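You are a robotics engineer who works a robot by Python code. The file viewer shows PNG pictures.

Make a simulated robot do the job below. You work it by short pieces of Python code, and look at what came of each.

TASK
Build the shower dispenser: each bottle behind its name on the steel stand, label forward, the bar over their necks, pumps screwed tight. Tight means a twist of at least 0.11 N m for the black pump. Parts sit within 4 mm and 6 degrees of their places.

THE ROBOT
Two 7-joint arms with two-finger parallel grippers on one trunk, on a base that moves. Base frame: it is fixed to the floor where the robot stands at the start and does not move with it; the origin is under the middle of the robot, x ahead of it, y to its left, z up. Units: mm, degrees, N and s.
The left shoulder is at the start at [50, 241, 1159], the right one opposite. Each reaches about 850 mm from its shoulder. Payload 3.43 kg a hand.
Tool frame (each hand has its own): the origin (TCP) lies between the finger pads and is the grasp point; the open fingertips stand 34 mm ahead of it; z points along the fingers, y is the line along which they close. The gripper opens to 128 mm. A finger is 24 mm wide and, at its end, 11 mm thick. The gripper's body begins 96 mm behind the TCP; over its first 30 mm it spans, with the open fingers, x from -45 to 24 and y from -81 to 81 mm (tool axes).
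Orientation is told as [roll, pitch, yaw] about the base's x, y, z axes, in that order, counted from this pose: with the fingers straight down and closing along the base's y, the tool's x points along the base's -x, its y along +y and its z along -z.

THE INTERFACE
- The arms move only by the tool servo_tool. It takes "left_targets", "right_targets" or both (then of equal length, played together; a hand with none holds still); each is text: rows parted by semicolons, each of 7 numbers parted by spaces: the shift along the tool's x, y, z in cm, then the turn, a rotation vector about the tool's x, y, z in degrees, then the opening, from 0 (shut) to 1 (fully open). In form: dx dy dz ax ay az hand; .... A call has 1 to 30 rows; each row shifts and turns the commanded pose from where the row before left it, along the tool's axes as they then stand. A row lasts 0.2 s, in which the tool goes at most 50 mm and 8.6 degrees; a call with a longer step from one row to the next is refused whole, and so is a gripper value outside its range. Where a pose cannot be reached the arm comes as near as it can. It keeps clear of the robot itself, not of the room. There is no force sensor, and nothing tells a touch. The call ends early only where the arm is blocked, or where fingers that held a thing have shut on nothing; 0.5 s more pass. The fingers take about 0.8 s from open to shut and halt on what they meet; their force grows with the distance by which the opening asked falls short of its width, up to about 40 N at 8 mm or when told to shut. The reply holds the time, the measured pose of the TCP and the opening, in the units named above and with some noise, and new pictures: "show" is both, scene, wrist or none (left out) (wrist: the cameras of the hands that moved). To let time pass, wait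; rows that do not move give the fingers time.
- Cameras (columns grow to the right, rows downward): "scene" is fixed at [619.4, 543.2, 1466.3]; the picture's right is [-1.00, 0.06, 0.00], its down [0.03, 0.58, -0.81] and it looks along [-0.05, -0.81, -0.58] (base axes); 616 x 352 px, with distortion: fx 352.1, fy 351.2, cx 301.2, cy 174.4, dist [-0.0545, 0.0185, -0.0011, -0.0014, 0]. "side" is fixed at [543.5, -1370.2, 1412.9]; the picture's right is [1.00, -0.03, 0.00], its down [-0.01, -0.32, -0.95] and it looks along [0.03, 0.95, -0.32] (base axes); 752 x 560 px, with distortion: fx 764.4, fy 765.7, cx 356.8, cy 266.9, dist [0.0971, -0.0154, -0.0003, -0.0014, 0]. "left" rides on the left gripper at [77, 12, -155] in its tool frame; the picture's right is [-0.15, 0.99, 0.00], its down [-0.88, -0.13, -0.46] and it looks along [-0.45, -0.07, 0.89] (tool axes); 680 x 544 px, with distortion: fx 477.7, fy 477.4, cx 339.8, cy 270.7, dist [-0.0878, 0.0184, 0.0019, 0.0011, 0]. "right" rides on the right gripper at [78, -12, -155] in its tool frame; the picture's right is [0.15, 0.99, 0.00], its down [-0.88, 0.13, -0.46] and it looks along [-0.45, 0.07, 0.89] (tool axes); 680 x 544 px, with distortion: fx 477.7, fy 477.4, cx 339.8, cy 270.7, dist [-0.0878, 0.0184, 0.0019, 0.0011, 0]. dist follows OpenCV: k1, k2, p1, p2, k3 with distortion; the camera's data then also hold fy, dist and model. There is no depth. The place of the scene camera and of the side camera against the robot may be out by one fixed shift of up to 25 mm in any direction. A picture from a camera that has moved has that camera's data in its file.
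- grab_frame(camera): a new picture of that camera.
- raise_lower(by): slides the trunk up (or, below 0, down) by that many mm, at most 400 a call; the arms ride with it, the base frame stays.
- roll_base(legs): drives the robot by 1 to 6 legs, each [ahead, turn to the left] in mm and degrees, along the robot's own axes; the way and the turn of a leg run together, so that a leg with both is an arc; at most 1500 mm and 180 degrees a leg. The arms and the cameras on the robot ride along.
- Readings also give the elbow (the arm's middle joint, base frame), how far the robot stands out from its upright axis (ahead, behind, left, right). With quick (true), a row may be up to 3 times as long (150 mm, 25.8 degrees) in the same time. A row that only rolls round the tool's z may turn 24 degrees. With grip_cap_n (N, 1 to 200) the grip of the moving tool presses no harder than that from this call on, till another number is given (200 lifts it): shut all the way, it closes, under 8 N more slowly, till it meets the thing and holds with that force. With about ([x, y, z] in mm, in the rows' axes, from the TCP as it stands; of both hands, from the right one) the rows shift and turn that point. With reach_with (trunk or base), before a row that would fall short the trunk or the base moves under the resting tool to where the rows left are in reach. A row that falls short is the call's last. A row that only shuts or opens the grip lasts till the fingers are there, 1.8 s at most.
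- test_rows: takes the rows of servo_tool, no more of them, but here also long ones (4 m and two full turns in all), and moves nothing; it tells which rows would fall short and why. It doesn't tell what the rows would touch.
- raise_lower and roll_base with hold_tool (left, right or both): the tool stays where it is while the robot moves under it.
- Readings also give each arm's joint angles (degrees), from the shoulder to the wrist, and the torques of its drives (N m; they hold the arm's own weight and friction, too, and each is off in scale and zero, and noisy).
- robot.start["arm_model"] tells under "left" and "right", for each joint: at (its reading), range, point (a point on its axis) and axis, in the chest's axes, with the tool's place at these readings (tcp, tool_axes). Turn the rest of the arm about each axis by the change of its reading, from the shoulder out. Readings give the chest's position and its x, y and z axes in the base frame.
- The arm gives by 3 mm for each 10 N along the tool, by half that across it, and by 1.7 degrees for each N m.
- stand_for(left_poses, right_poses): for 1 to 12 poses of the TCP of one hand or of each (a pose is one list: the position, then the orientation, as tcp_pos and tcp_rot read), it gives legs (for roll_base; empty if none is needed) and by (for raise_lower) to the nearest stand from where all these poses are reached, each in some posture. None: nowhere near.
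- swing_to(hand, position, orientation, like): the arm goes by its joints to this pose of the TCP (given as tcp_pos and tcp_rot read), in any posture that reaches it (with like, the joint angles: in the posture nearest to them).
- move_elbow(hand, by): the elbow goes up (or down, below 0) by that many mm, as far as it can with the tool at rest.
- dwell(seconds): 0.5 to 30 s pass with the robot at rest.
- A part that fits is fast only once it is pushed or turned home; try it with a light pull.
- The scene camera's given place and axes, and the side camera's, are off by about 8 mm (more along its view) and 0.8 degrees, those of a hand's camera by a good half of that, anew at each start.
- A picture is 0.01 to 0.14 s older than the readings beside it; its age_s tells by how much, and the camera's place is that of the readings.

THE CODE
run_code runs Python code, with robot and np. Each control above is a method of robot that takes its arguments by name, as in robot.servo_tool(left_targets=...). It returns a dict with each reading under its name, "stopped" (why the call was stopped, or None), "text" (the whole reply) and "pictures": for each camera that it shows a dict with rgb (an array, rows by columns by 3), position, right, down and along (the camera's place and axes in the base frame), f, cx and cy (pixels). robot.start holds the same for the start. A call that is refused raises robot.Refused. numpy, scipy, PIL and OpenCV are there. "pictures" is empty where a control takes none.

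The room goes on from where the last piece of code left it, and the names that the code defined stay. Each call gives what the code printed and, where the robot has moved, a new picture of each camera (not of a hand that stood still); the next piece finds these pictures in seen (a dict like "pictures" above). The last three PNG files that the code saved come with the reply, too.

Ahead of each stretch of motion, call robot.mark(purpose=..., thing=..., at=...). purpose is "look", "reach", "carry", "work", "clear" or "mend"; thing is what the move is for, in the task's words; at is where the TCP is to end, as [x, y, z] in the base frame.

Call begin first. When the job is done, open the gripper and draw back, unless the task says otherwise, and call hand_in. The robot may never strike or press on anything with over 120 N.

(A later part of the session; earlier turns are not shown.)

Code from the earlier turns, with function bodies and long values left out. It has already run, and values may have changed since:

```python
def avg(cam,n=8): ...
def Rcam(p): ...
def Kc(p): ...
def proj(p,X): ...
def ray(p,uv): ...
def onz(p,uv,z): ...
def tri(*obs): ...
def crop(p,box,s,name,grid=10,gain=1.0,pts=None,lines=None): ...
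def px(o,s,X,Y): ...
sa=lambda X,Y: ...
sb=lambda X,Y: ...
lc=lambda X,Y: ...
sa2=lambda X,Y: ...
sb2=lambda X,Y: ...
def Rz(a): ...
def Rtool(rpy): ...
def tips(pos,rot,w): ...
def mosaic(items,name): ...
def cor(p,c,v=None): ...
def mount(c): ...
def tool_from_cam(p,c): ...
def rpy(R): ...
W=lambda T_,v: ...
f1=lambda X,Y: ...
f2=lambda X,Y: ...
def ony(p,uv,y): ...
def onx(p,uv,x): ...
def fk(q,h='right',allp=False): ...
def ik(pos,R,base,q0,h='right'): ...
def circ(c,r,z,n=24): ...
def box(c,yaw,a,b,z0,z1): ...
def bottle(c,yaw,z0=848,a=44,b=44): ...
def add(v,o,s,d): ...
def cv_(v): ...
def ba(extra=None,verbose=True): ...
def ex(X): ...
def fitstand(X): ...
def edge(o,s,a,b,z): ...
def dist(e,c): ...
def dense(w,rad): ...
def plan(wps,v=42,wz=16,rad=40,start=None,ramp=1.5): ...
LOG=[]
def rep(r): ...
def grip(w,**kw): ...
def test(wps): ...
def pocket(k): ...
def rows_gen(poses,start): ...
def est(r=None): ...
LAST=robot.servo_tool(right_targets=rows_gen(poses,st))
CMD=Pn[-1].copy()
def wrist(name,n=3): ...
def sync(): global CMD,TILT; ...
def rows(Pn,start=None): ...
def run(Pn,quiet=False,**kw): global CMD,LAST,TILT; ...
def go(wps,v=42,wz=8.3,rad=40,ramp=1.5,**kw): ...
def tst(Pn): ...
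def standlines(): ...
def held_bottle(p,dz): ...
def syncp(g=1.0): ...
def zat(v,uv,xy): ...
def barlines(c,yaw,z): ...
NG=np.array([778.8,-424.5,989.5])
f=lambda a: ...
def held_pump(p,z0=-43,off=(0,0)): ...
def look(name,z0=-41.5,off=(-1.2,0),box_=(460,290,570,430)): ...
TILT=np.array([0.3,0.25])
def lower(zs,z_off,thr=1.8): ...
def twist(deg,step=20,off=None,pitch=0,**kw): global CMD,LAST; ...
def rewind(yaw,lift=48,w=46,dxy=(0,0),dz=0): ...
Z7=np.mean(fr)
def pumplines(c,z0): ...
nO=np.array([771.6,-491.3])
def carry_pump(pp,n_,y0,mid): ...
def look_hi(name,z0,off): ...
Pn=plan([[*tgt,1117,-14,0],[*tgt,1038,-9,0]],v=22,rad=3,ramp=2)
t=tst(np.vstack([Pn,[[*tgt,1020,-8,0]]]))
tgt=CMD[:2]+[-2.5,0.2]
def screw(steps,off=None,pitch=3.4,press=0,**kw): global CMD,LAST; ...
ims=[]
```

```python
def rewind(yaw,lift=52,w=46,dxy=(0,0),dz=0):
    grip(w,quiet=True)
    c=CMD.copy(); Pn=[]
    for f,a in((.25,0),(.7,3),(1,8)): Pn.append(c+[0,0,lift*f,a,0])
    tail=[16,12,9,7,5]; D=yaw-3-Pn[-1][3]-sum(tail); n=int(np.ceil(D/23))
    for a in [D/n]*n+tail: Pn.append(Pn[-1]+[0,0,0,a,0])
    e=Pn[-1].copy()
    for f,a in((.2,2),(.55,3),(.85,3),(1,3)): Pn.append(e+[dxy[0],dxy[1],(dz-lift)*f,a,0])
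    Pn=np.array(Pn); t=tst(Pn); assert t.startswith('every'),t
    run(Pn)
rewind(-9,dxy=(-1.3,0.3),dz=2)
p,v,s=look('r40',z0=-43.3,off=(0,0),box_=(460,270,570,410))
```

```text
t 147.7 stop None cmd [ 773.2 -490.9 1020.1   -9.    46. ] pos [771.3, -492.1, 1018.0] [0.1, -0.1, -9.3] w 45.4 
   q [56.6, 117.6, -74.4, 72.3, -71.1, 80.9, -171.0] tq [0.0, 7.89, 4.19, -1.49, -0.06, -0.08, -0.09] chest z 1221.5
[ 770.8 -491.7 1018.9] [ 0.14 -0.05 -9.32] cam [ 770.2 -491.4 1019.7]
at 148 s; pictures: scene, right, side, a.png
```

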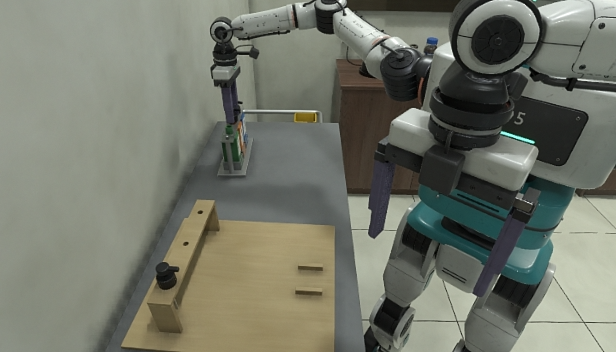

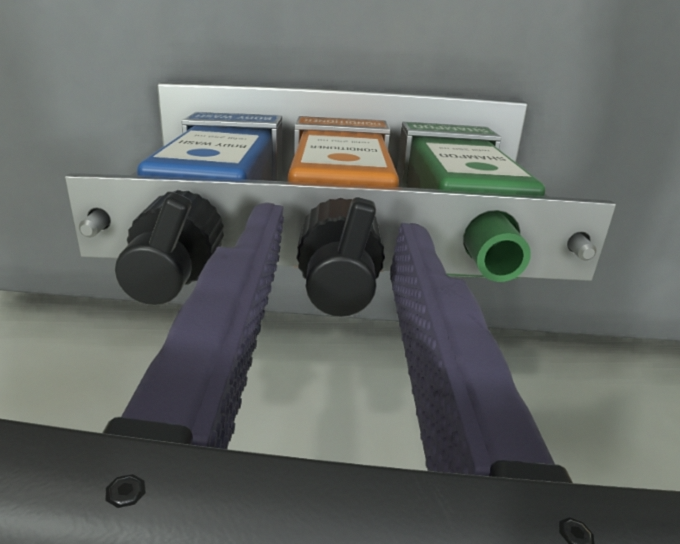

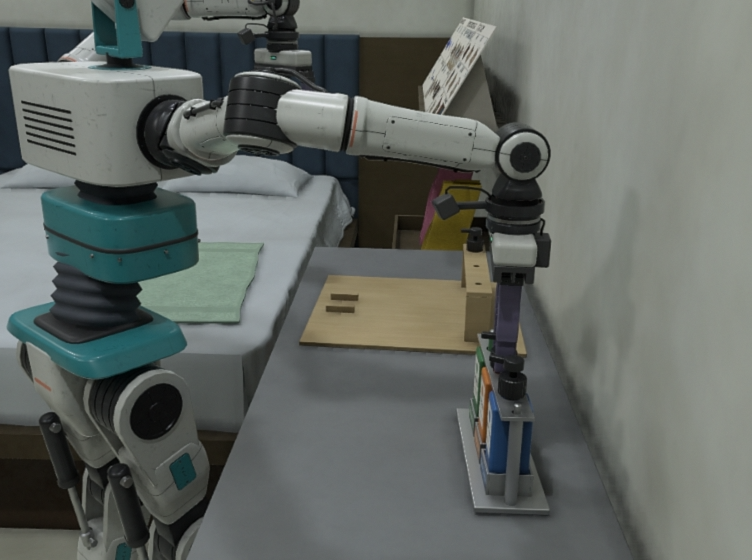

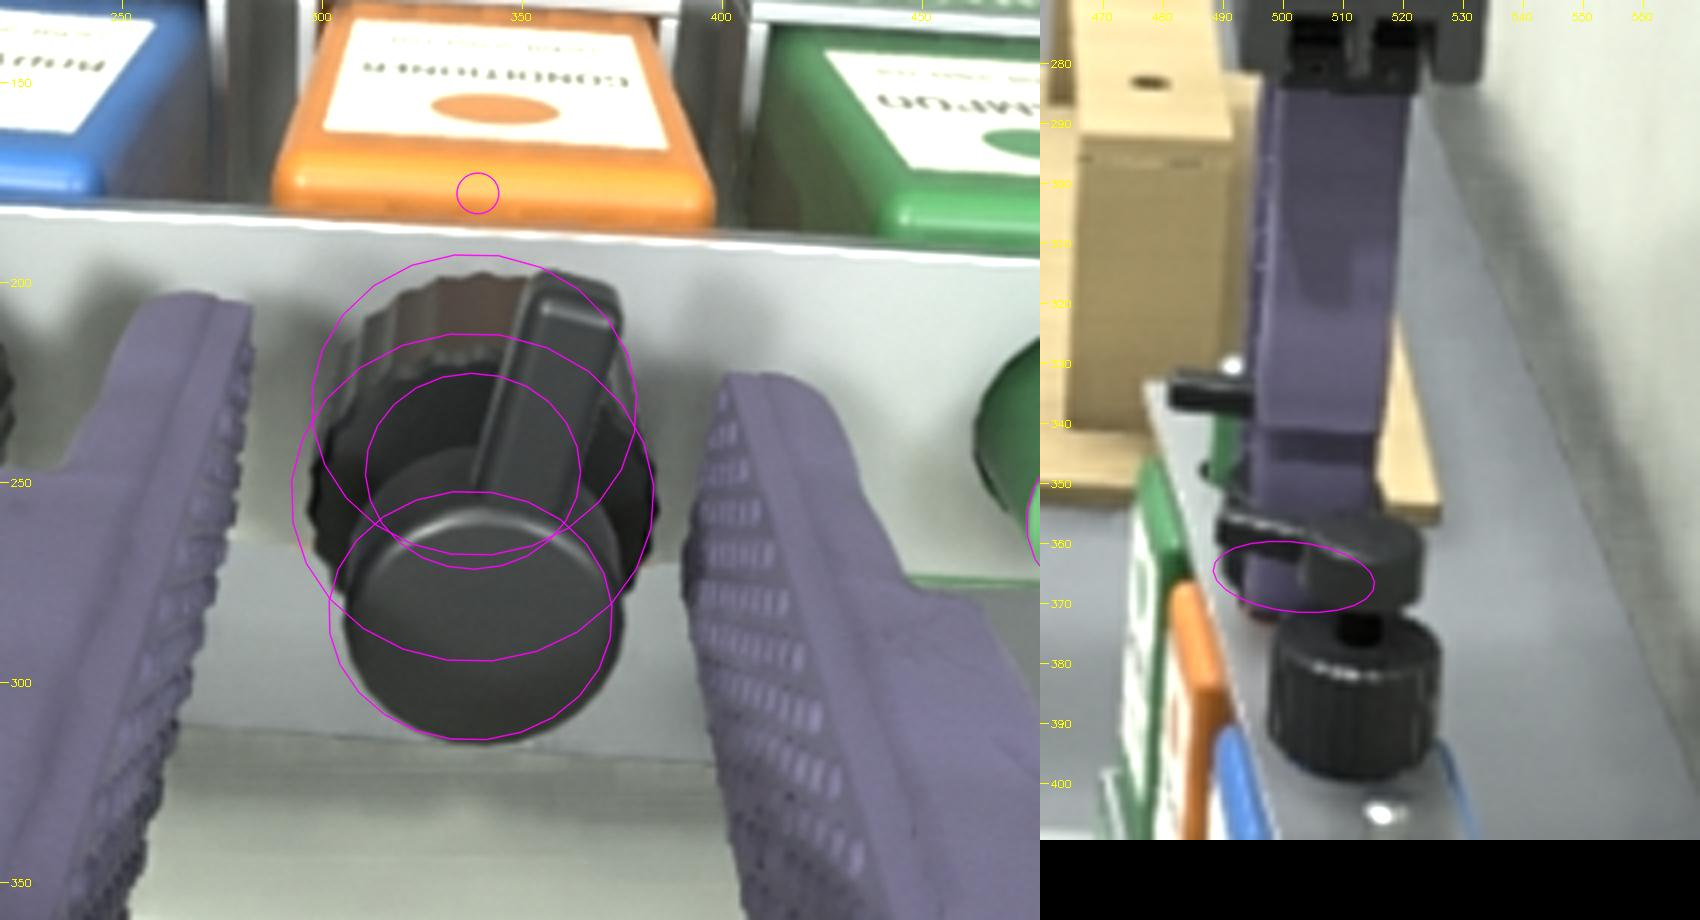

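```python
run([CMD+[0.5,1.0,0,0,-4],np.r_[(CMD+[0.5,1.0,0,0,0])[:4],0]],grip_cap_n=9)
ims=[robot.grab_frame(camera='right')['pictures']['right']]
tq=screw([10]+[20]*14+[16,12],pitch=3.2)
for i in range(5):
    if tq>0.10: break
    tq=screw([6,6],grip_cap_n=13)
mosaic([(q,(260,100,420,350),2.5,dict(gain=1.8,grid=50)) for q in ims[:1]+ims[-3:]],'b.png')
p,v,s=look('r41',z0=-43.3,off=(0,0),box_=(460,270,570,410))
```

```text
t 149.2 stop None cmd [ 773.7 -489.9 1020.1   -9.     0. ] pos [771.2, -490.0, 1017.5] [0.1, -0.1, -9.3] w 32.3 
   q [56.5, 117.3, -74.4, 72.3, -71.2, 80.8, -170.9] tq [-0.42, 8.21, 4.41, -1.57, -0.04, -0.03, -0.1] chest z 1221.5
t 153.0 stop None cmd [ 773.7 -489.9 1017.3 -327.     0. ] pos [771.8, -490.7, 1015.4] [-0.4, -0.2, 32.6] w 32.3 
   q [9.5, 125.8, -70.3, 73.0, -29.3, 59.7, 129.8] tq [0.88, 13.92, 2.61, -3.17, 0.1, 0.15, -0.12] chest z 1220.2
   est [ 771.7 -490.4 1015.5] yaw lag -0.32 TORQUE -0.01
t 154.0 stop None cmd [ 773.7 -489.9 1017.2 -339.     0. ] pos [772.2, -490.6, 1015.3] [0.1, -0.1, 20.7] w 32.3 
   q [6.5, 126.1, -70.3, 72.4, -25.9, 59.4, 139.7] tq [1.44, 14.19, 2.39, -2.84, 0.32, 0.41, -0.1] chest z 1220.2
   est [ 772.3 -489.7 1015.8] yaw lag -0.23 TORQUE 0.01
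t 154.9 stop None cmd [ 773.7 -489.9 1017.1 -351.     0. ] pos [771.8, -490.6, 1015.4] [0.1, -0.2, 9.1] w 32.3 
   q [3.7, 126.8, -70.6, 72.5, -22.4, 58.6, 149.5] tq [1.44, 13.05, 2.38, -3.01, 0.53, 0.5, -0.01] chest z 1220.2
   est [ 771.3 -489.8 1015.5] yaw lag 0.07 TORQUE 0.1
[ 771.3 -489.8 1015.5] [ 0.01 -0.13  9.07] cam [ 770.7 -489.  1015.6]
at 155 s; pictures: scene, right, side, b.png, a.png
```

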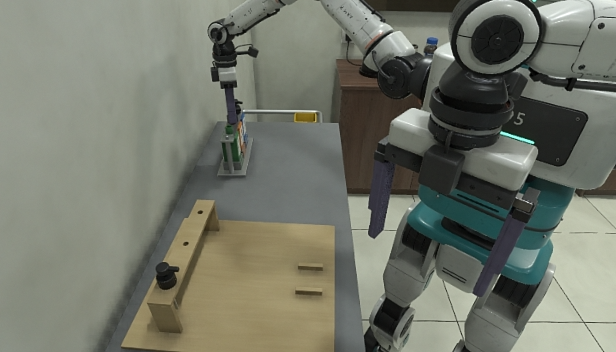

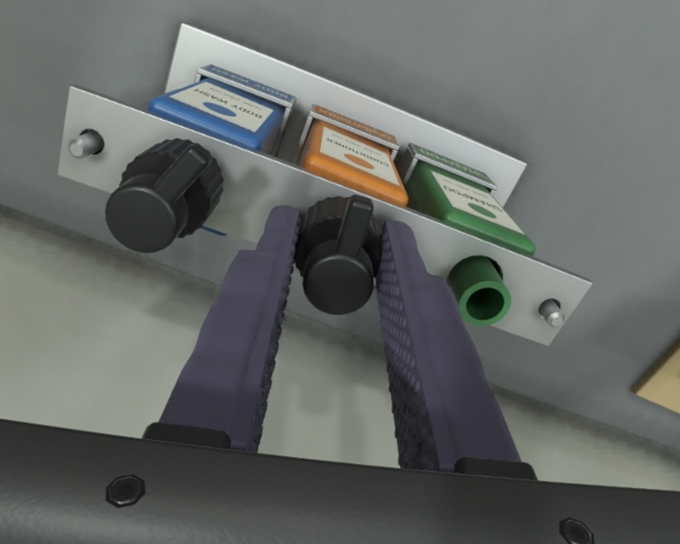

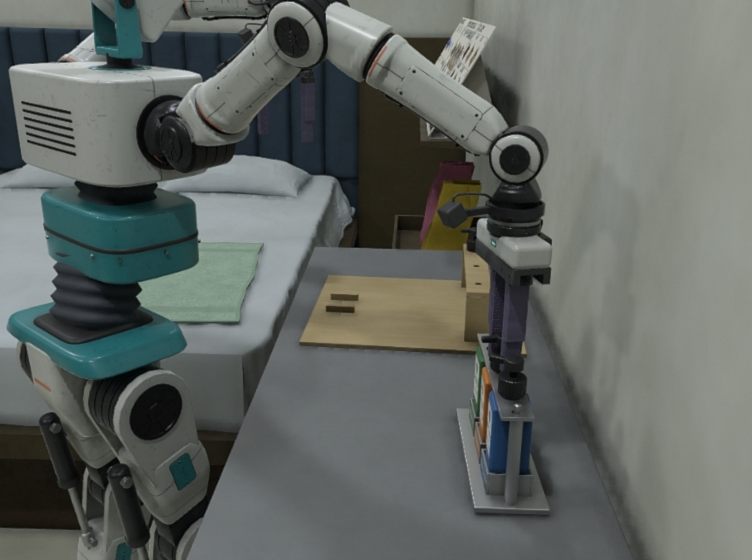

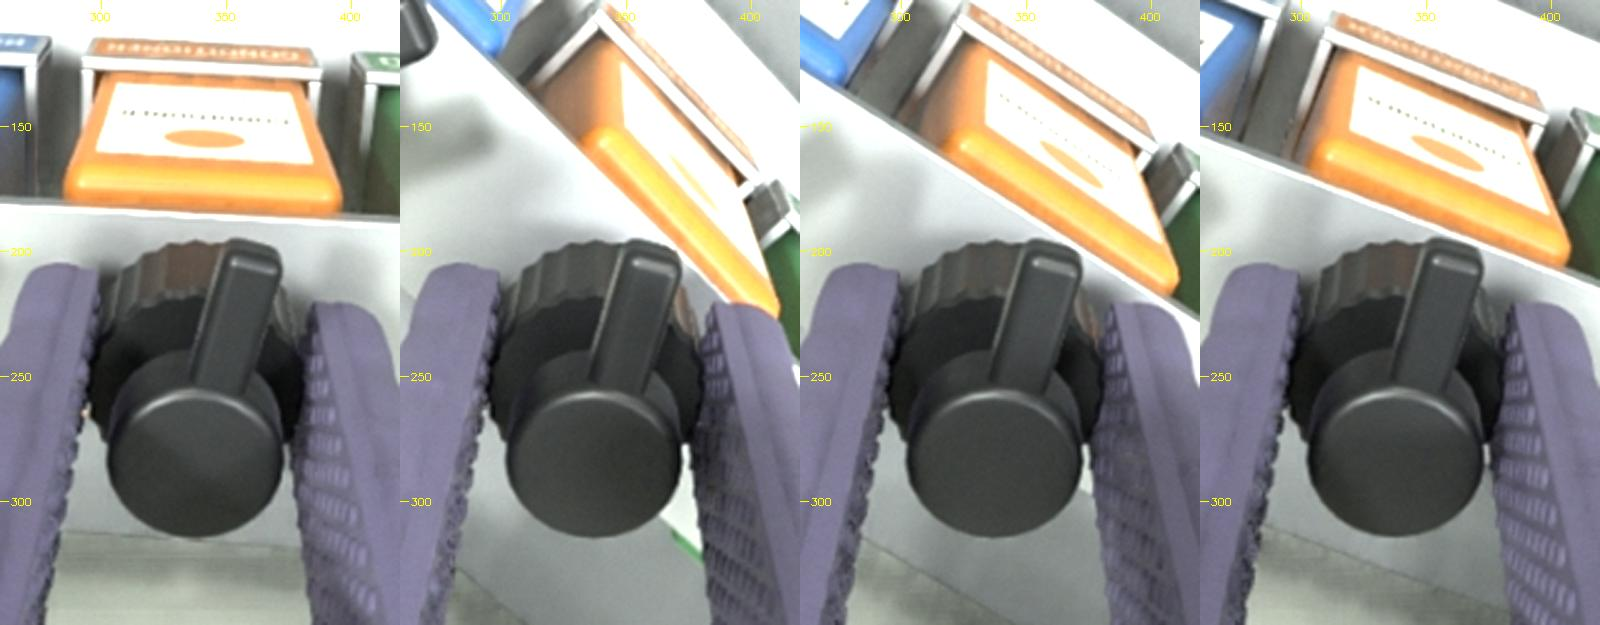

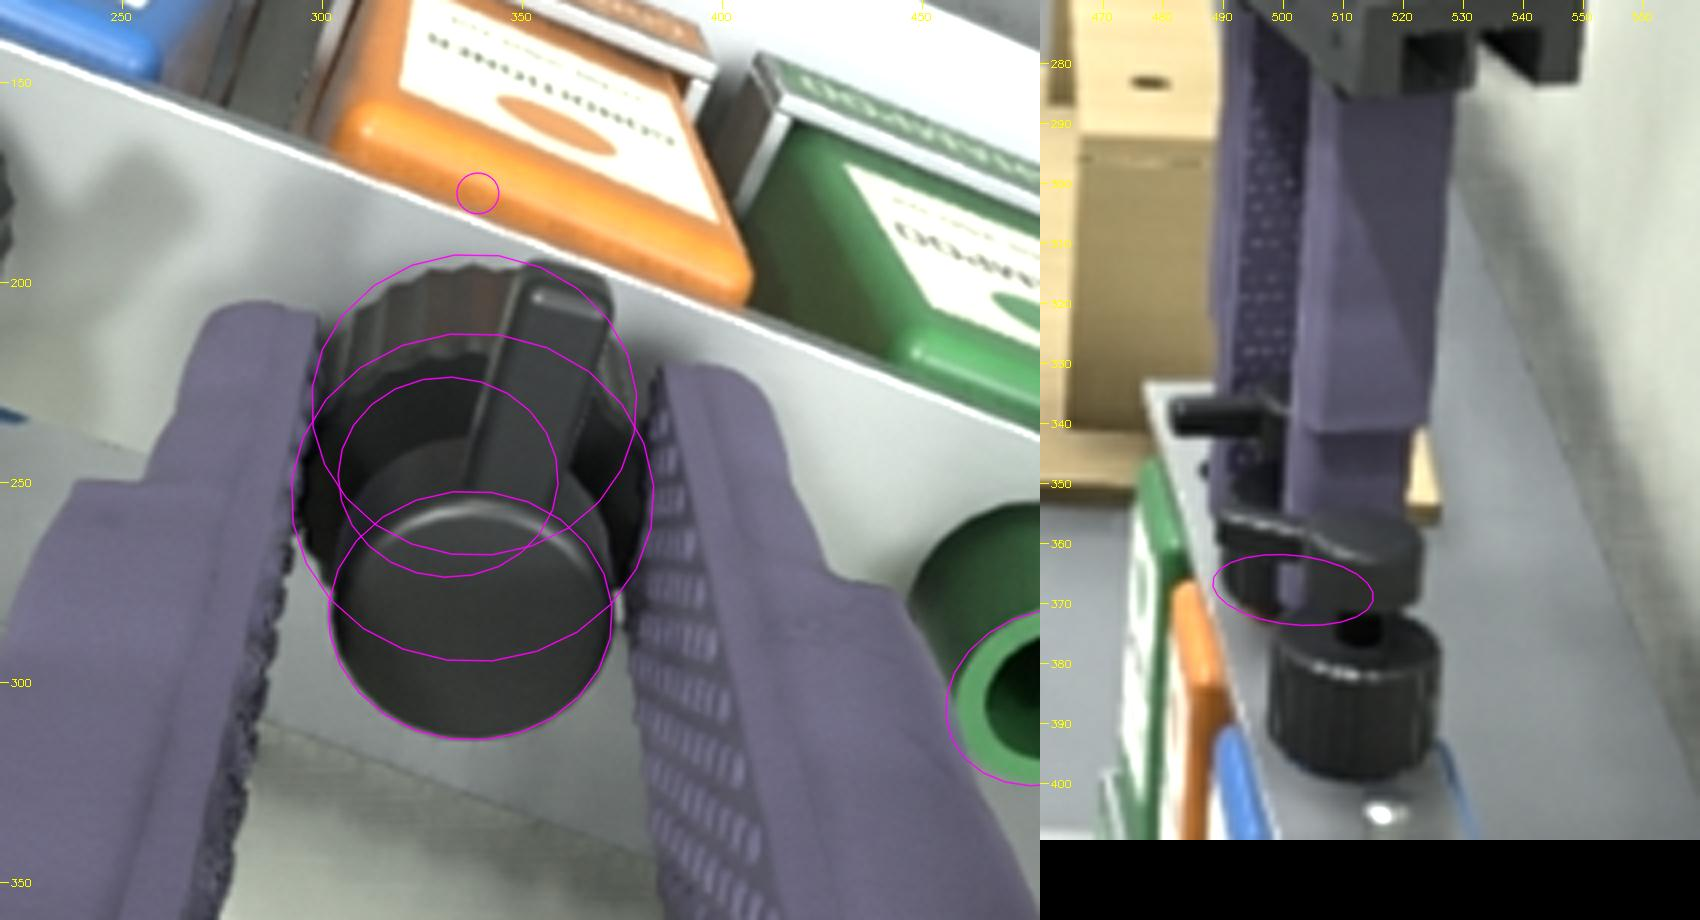

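```python
ims=ims[-1:]
tq=screw([6,5])
for i in range(2):
    if tq>0.185 and i>0 or tq>0.23: break
    tq=screw([4,3])
mosaic([(q,(260,100,420,350),2.5,dict(gain=1.5,grid=50)) for q in ims],'b.png')
p,v,s=look('r42',z0=-43.3,off=(0,0),box_=(460,270,570,410))
```

```text
t 155.6 stop None cmd [ 773.7 -489.9 1017.  -362.     0. ] pos [771.8, -492.2, 1014.2] [0.1, -0.5, -1.9] w 32.3 
   q [1.5, 127.4, -71.3, 72.8, -18.9, 57.6, 158.3] tq [1.83, 12.33, 1.31, -3.18, 0.27, 0.47, 0.03] chest z 1220.2
   est [ 771.9 -491.4 1014.6] yaw lag 0.06 TORQUE 0.14
t 156.5 stop None cmd [ 773.7 -489.9 1016.9 -369.     0. ] pos [771.5, -491.9, 1014.0] [0.1, -0.2, -9.0] w 32.4 
   q [-2.1, 128.2, -71.6, 72.9, -14.3, 56.9, 162.6] tq [1.31, 13.28, 1.56, -2.72, 0.22, 0.53, 0.09] chest z 1220.4
   est [ 771.5 -491.2 1014.6] yaw lag 0.08 TORQUE 0.2
[ 771.5 -491.2 1014.6] [ 0.16 -0.3  -8.92] cam [ 771.4 -490.5 1015.2]
at 156 s; pictures: scene, right, side, b.png, a.png
```

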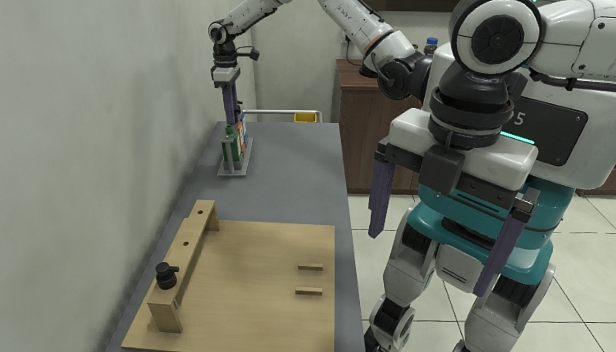

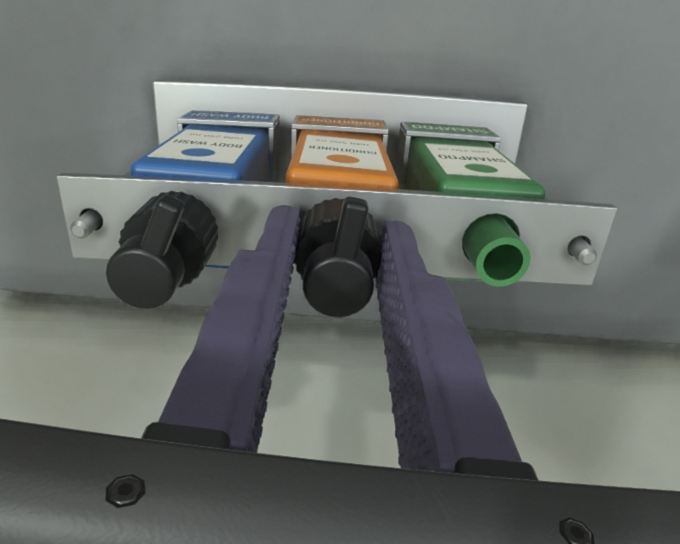

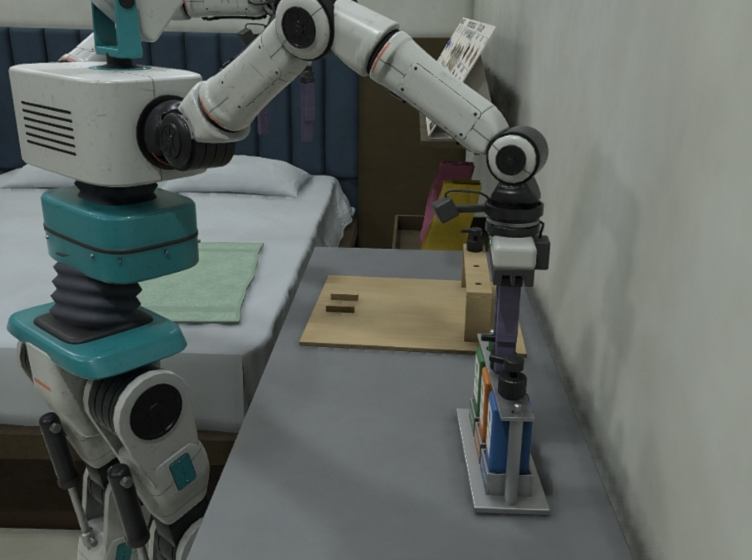

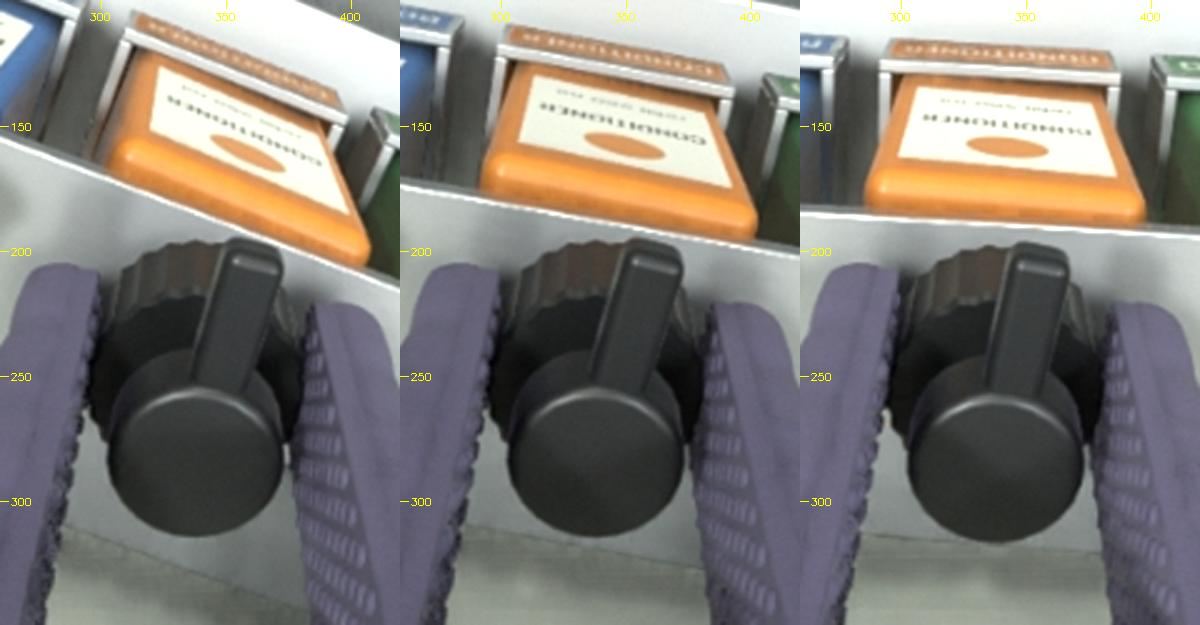

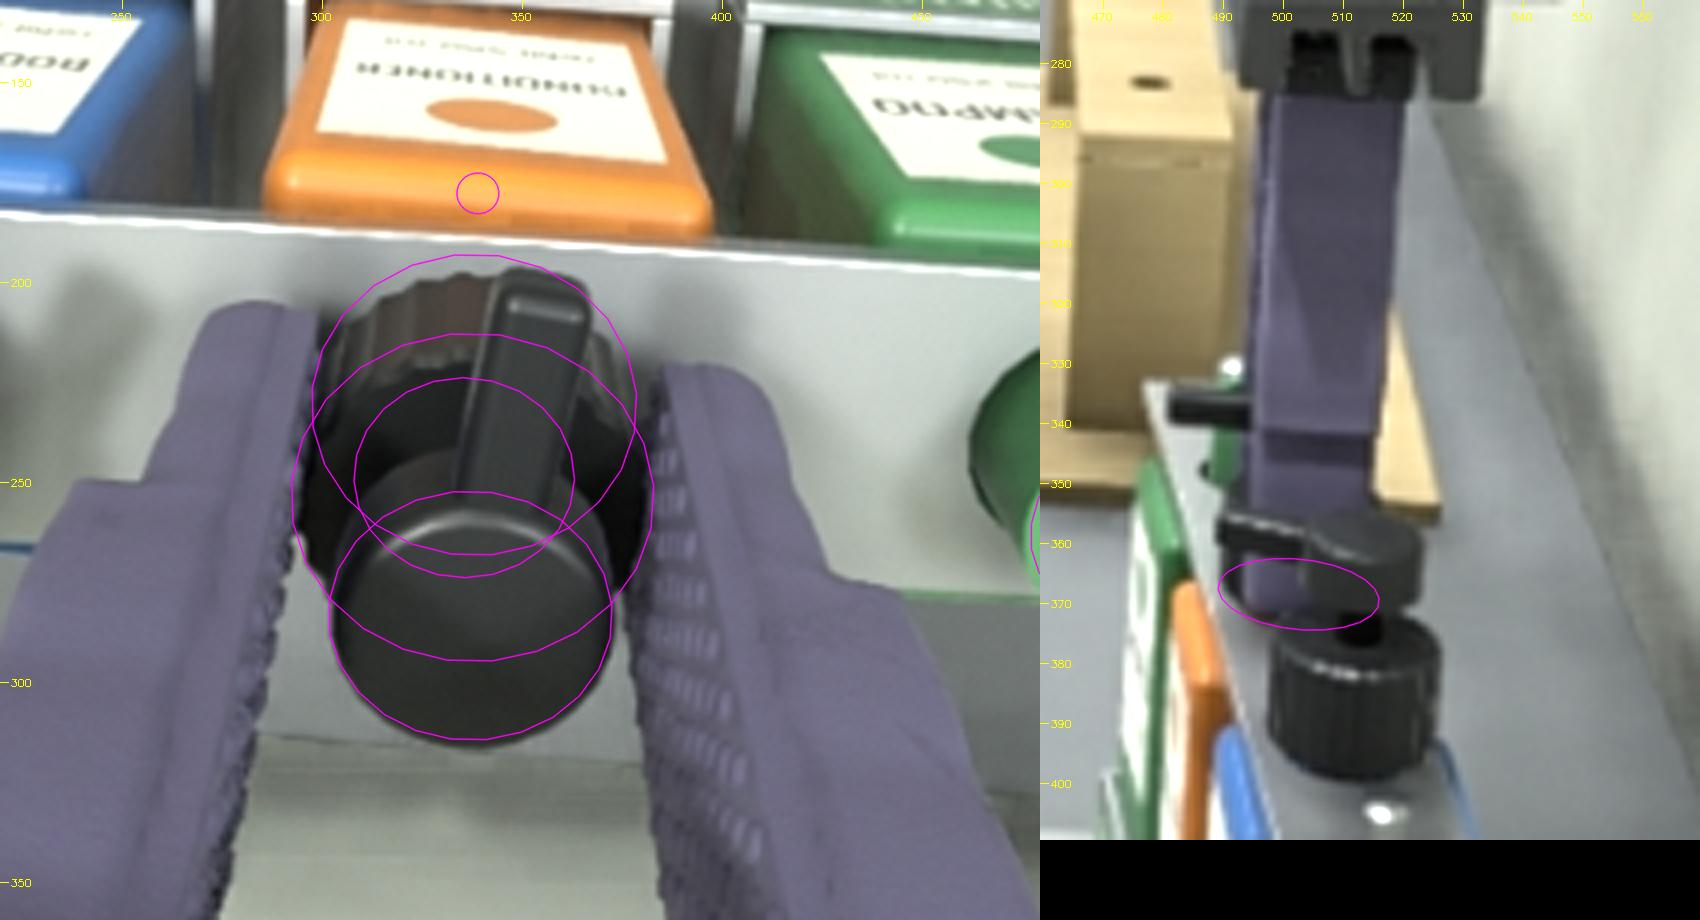

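```python
robot.mark(purpose='clear',thing='second pump',at=[*nO,1080])
grip(46)
pp=np.array([844.3,106.5]); c=CMD.copy()
up=[c+[0,0,dz,0,0] for dz in(12,35,58)]
wp=[[768,-440,1082,-335,50],[775,-130,1078,-130,52],[*pp,1064,-8.3,52],[*pp,1034,-8.3,52]]
Pn=np.vstack([up,plan(wp,v=40,wz=21,rad=[20,60,18],ramp=2,start=up[-1])]); t=tst(np.vstack([Pn,[[*pp,985,-8.3,52],[*pp,1092,-8.3,52]]])); print(len(Pn),t); assert t.startswith('every'),t
print('wall gap',min((946+0.108*q[1]-q[0])-106*max(0.45,np.cos(np.radians(q[3]+188))) for q in Pn))
robot.mark(purpose='reach',thing='third pump',at=[*pp,985])
run(Pn,quick=True); p,v=wrist('r43'); s=avg('side',3); st=est(); print(st[0],rpy(st[1]),tool_from_cam(p,'right')[0])
crop(p,(200,100,500,350),4,'a.png',gain=1.8,grid=50,lines=[proj(v,l) for l in pumplines(pp,941.8)])
crop(s,(450,290,570,450),6,'b.png',gain=1.6)
```

```text
t 157.3 stop None cmd [ 773.7 -489.9 1016.9 -369.    46. ] pos [770.2, -491.0, 1013.3] [0.3, -0.3, -9.4] w 46.4 
   q [-2.2, 128.2, -71.6, 73.1, -14.2, 56.8, 163.0] tq [1.38, 14.52, 1.13, -3.71, 0.0, -0.09, -0.08] chest z 1220.4
24 every row is in reach
wall gap 43.3291654124601
t 165.4 stop None cmd [ 844.3  106.5 1034.    -8.3   52. ] pos [843.9, 103.6, 1034.1] [0.4, -0.2, -8.5] w 52.1 
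   q [97.5, 34.8, -96.8, 44.6, -84.0, 92.1, -117.7] tq [12.98, -0.74, 3.46, -0.62, -0.06, -0.12, -0.11] chest z 1220.4
[ 844.34509053  104.47906037 1033.91630298] [ 0.38483351 -0.26728732 -8.46992894] [ 844.79018105  105.35812073 1033.73260595]
at 165 s; pictures: scene, right, side, a.png, b.png
```

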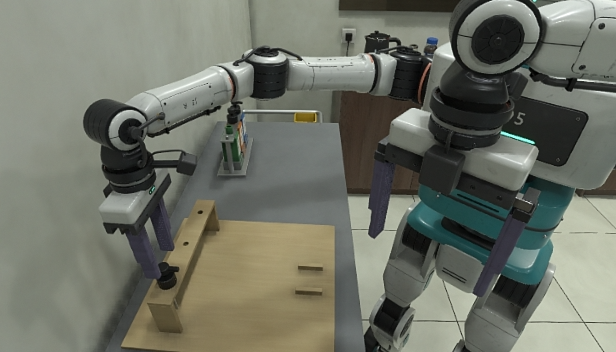

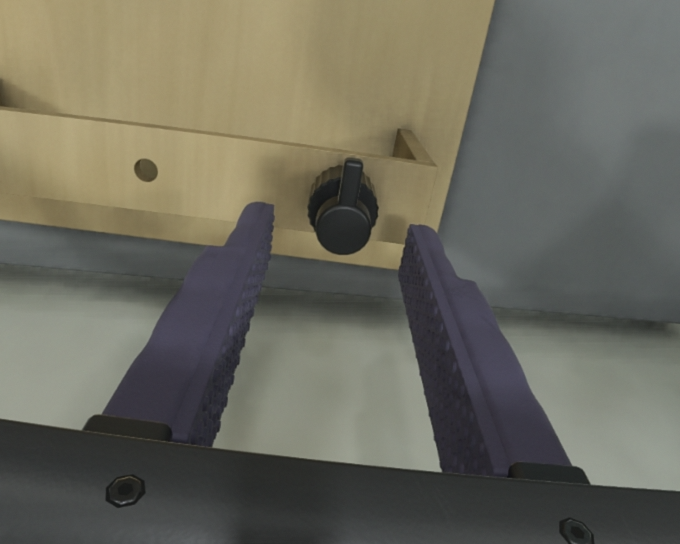

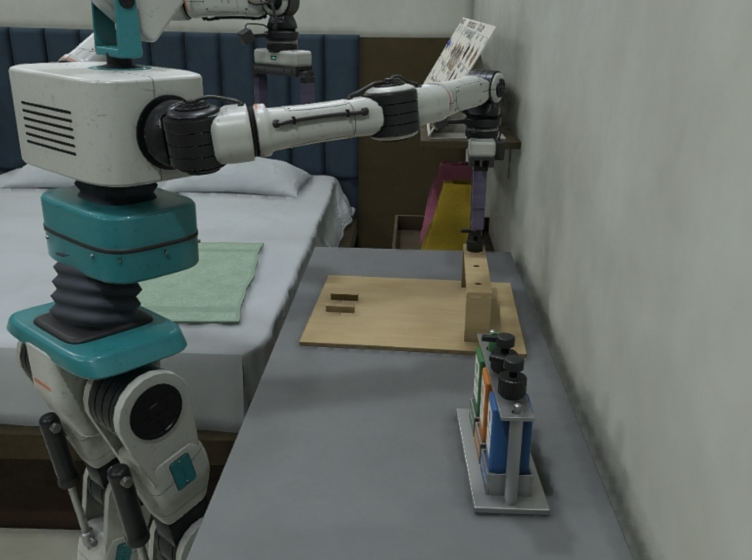

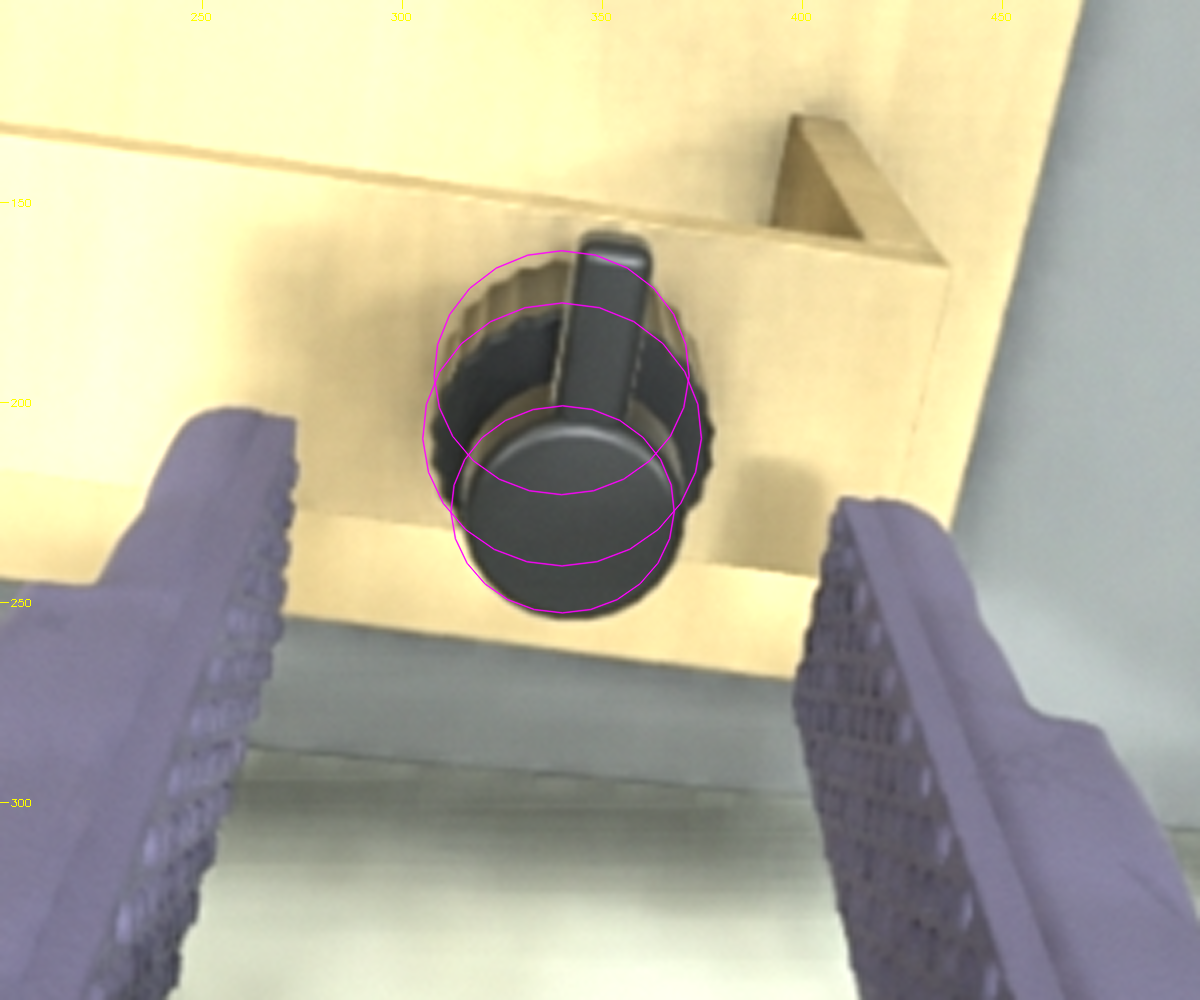

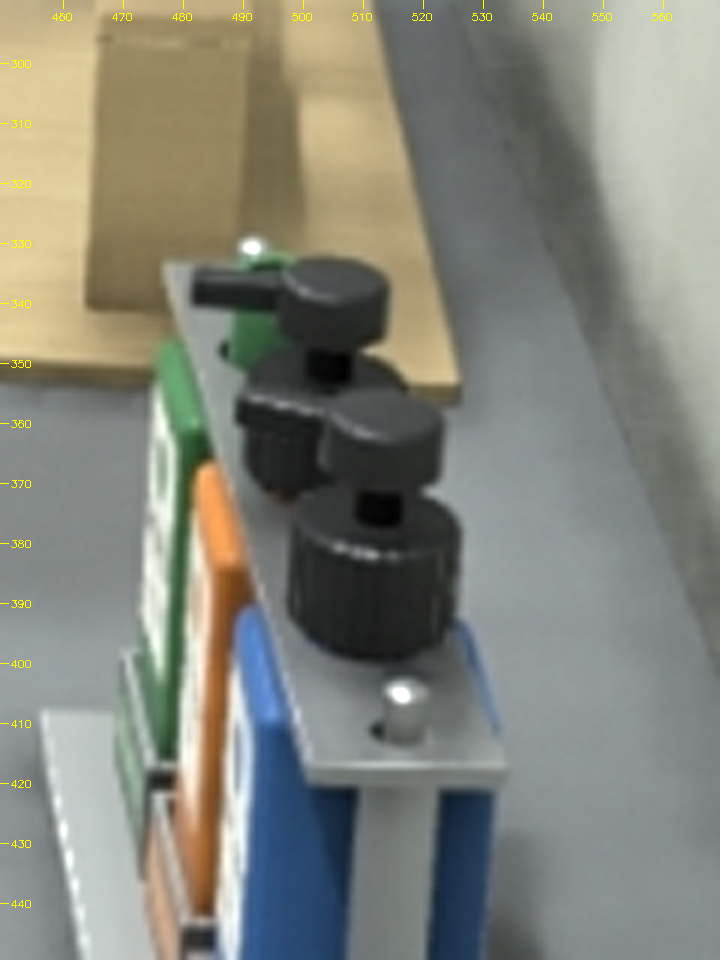

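```python
tc=tool_from_cam(p,'right')[0]; pc=onz(v,px((200,100),4,574,518),987.3); dlt=(pc-tc)[:2]; print(dlt)
sync(); TILT*=0.7; pp=CMD[:2]+dlt
go([[*pp,985.5,-8.3,44]],v=16)
grip(0,grip_cap_n=13); gz=est(); print('grasp',gz[0],rpy(gz[1]))
assert 31<LAST['right_gripper_width']<34
nG=np.array([776.2,-425.4]); NG[:2]=nG
robot.mark(purpose='carry',thing='third pump',at=[*nG,1022])
carry_pump(pp,nG,-5,[[765,-250,1088,-7,0],[735,-375,1136,-5,0]])
z0=941.8-gz[0][2]
p,v,s=look_hi('r44',z0,(0,0))
```

```text
[0.25448678 2.40268153]
t 167.1 stop None cmd [844.6 106.9 985.5  -8.3  44. ] pos [845.1, 108.4, 984.4] [-0.1, 0.2, -8.5] w 43.4 
   q [92.5, 33.3, -97.0, 42.2, -84.3, 88.1, -118.6] tq [13.45, -0.23, 3.39, -0.68, -0.01, 0.03, -0.12] chest z 1220.4
t 168.3 stop None cmd [844.6 106.9 985.5  -8.3   0. ] pos [845.1, 108.4, 984.3] [-0.1, 0.2, -8.5] w 32.4 
   q [92.5, 33.3, -97.0, 42.2, -84.4, 88.1, -118.6] tq [13.36, -0.28, 3.39, -0.83, -0.01, -0.01, -0.13] chest z 1220.4
grasp [845.01354576 108.67439943 984.81961912] [-0.18835959  0.21392594 -8.47031085]
t 173.2 stop None cmd [ 776.2 -425.4 1123.    -5.     0. ] pos [776.1, -424.3, 1121.8] [0.1, 0.0, -5.4] w 32.4 
   q [67.1, 111.6, -53.3, 76.6, -85.3, 106.6, -162.1] tq [1.14, 6.0, 4.62, -0.34, 0.04, -0.06, -0.12] chest z 1221.7
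[ 776.24680532 -423.85350706 1122.21445141] [ 0.02231682 -0.0148069  -5.32891803] [ 776.39361064 -423.40701412 1122.62890282]
at 173 s; pictures: scene, right, side, a.png
```

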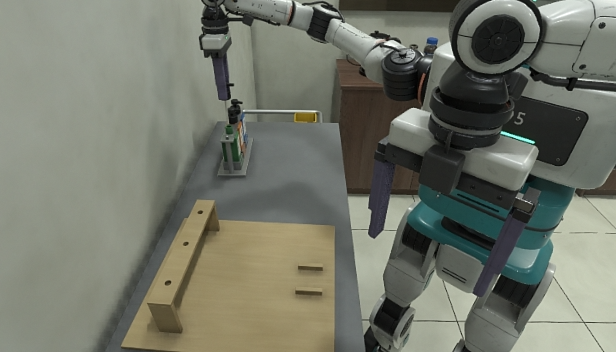

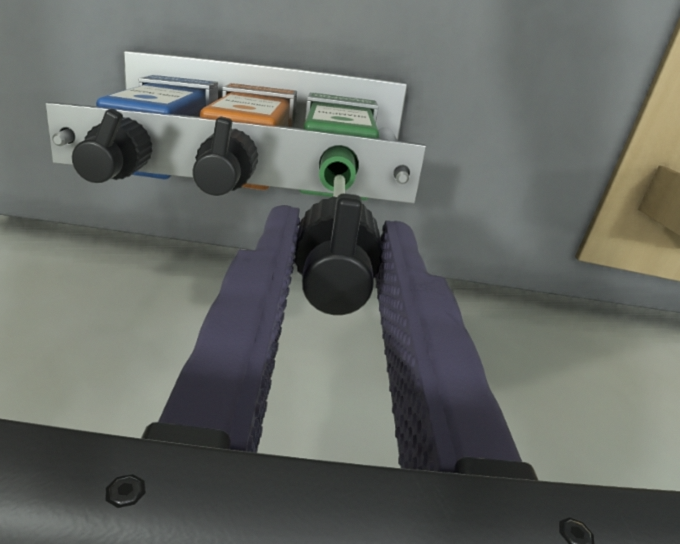

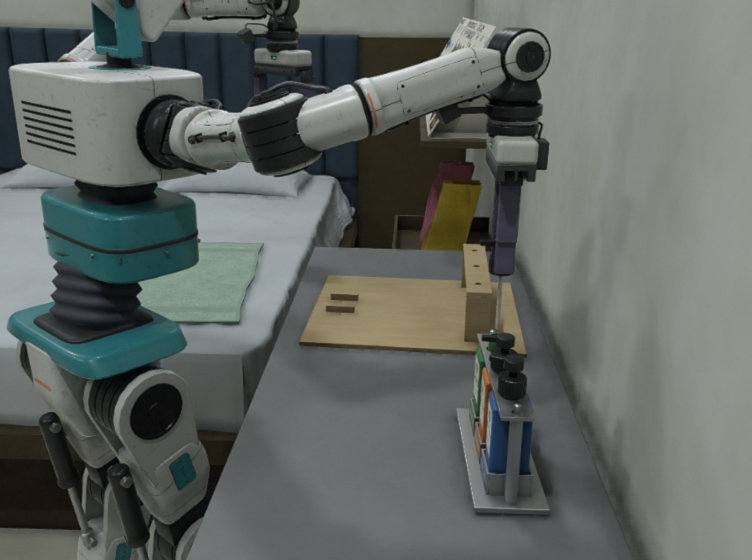

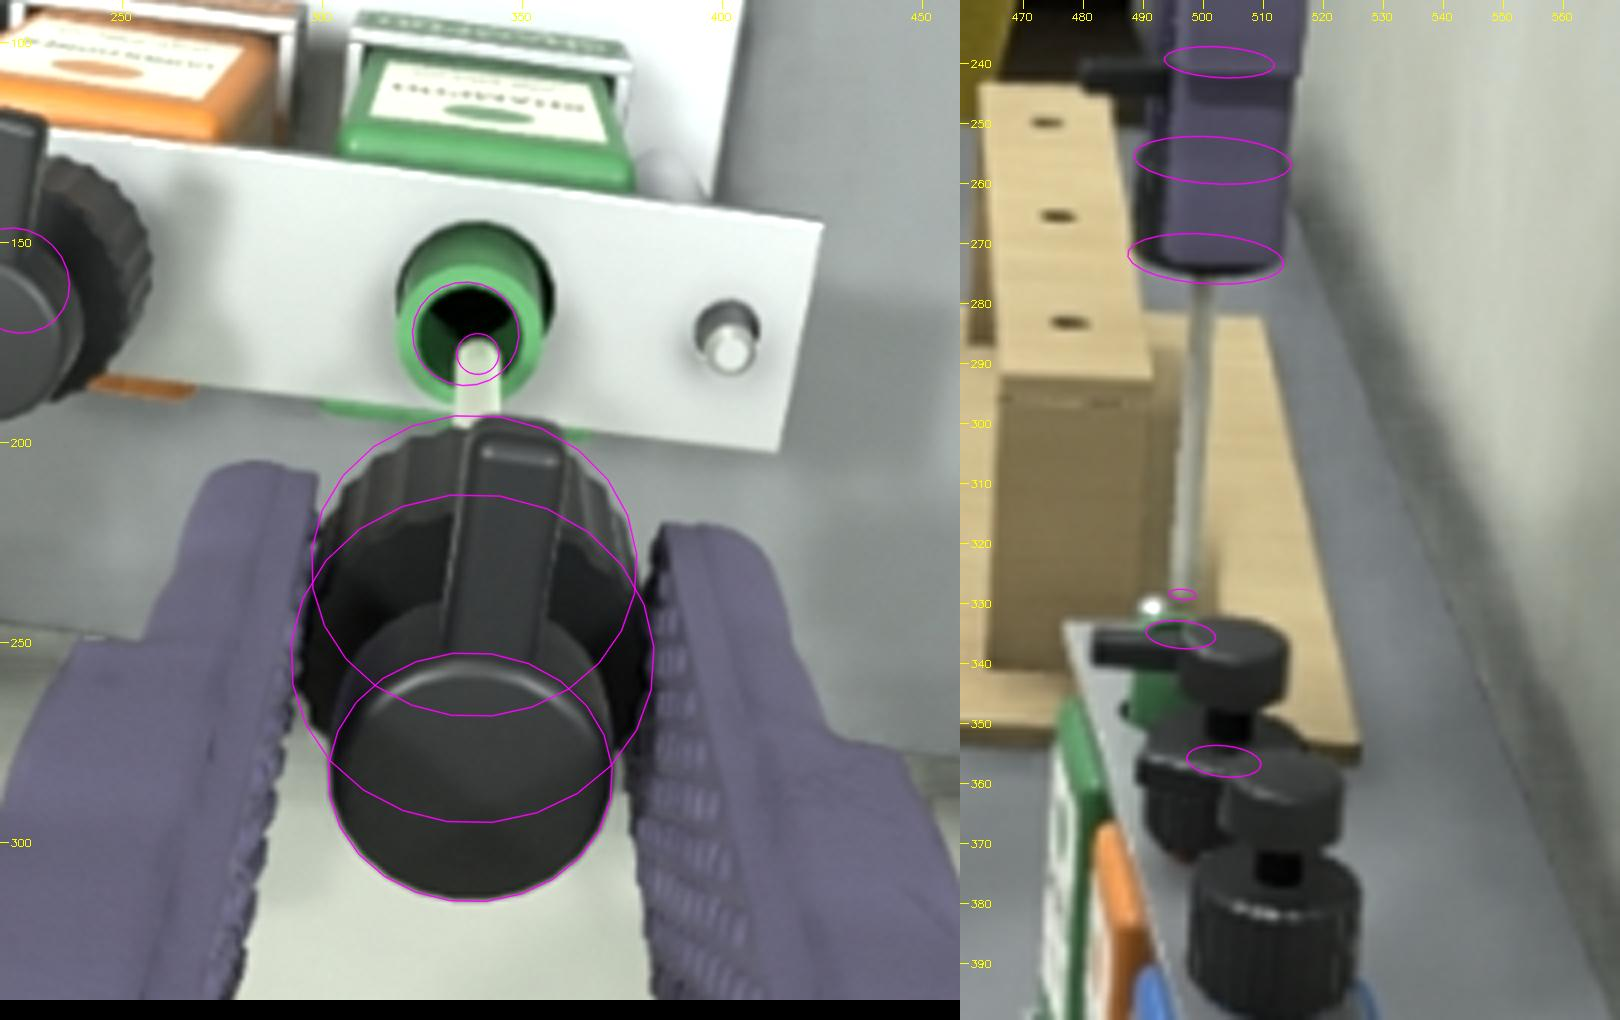

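```python
tgt=CMD[:2]+[-0.4,-1.0]
Pn=plan([[*tgt,1117,-5,0],[*tgt,1039,-2,0]],v=22,rad=3,ramp=2); t=tst(np.vstack([Pn,[[*tgt,1020,-2,0]]])); assert t.startswith('every'),t
run(Pn)
p,v,s=look('r45',z0=-43,off=(0,0),box_=(460,250,570,390))
```

```text
t 174.7 stop None cmd [ 775.8 -426.4 1039.    -2.     0. ] pos [774.8, -423.3, 1039.2] [-0.2, 0.2, -2.5] w 32.4 
   q [65.4, 114.5, -69.5, 81.9, -80.0, 89.6, -164.3] tq [0.59, 5.81, 4.89, -0.82, -0.04, 0.02, -0.09] chest z 1222.2
[ 775.5 -422.6 1038.9] [-0.16  0.21 -2.41] cam [ 776.1 -422.  1038.6]
at 175 s; pictures: scene, right, side, a.png
```

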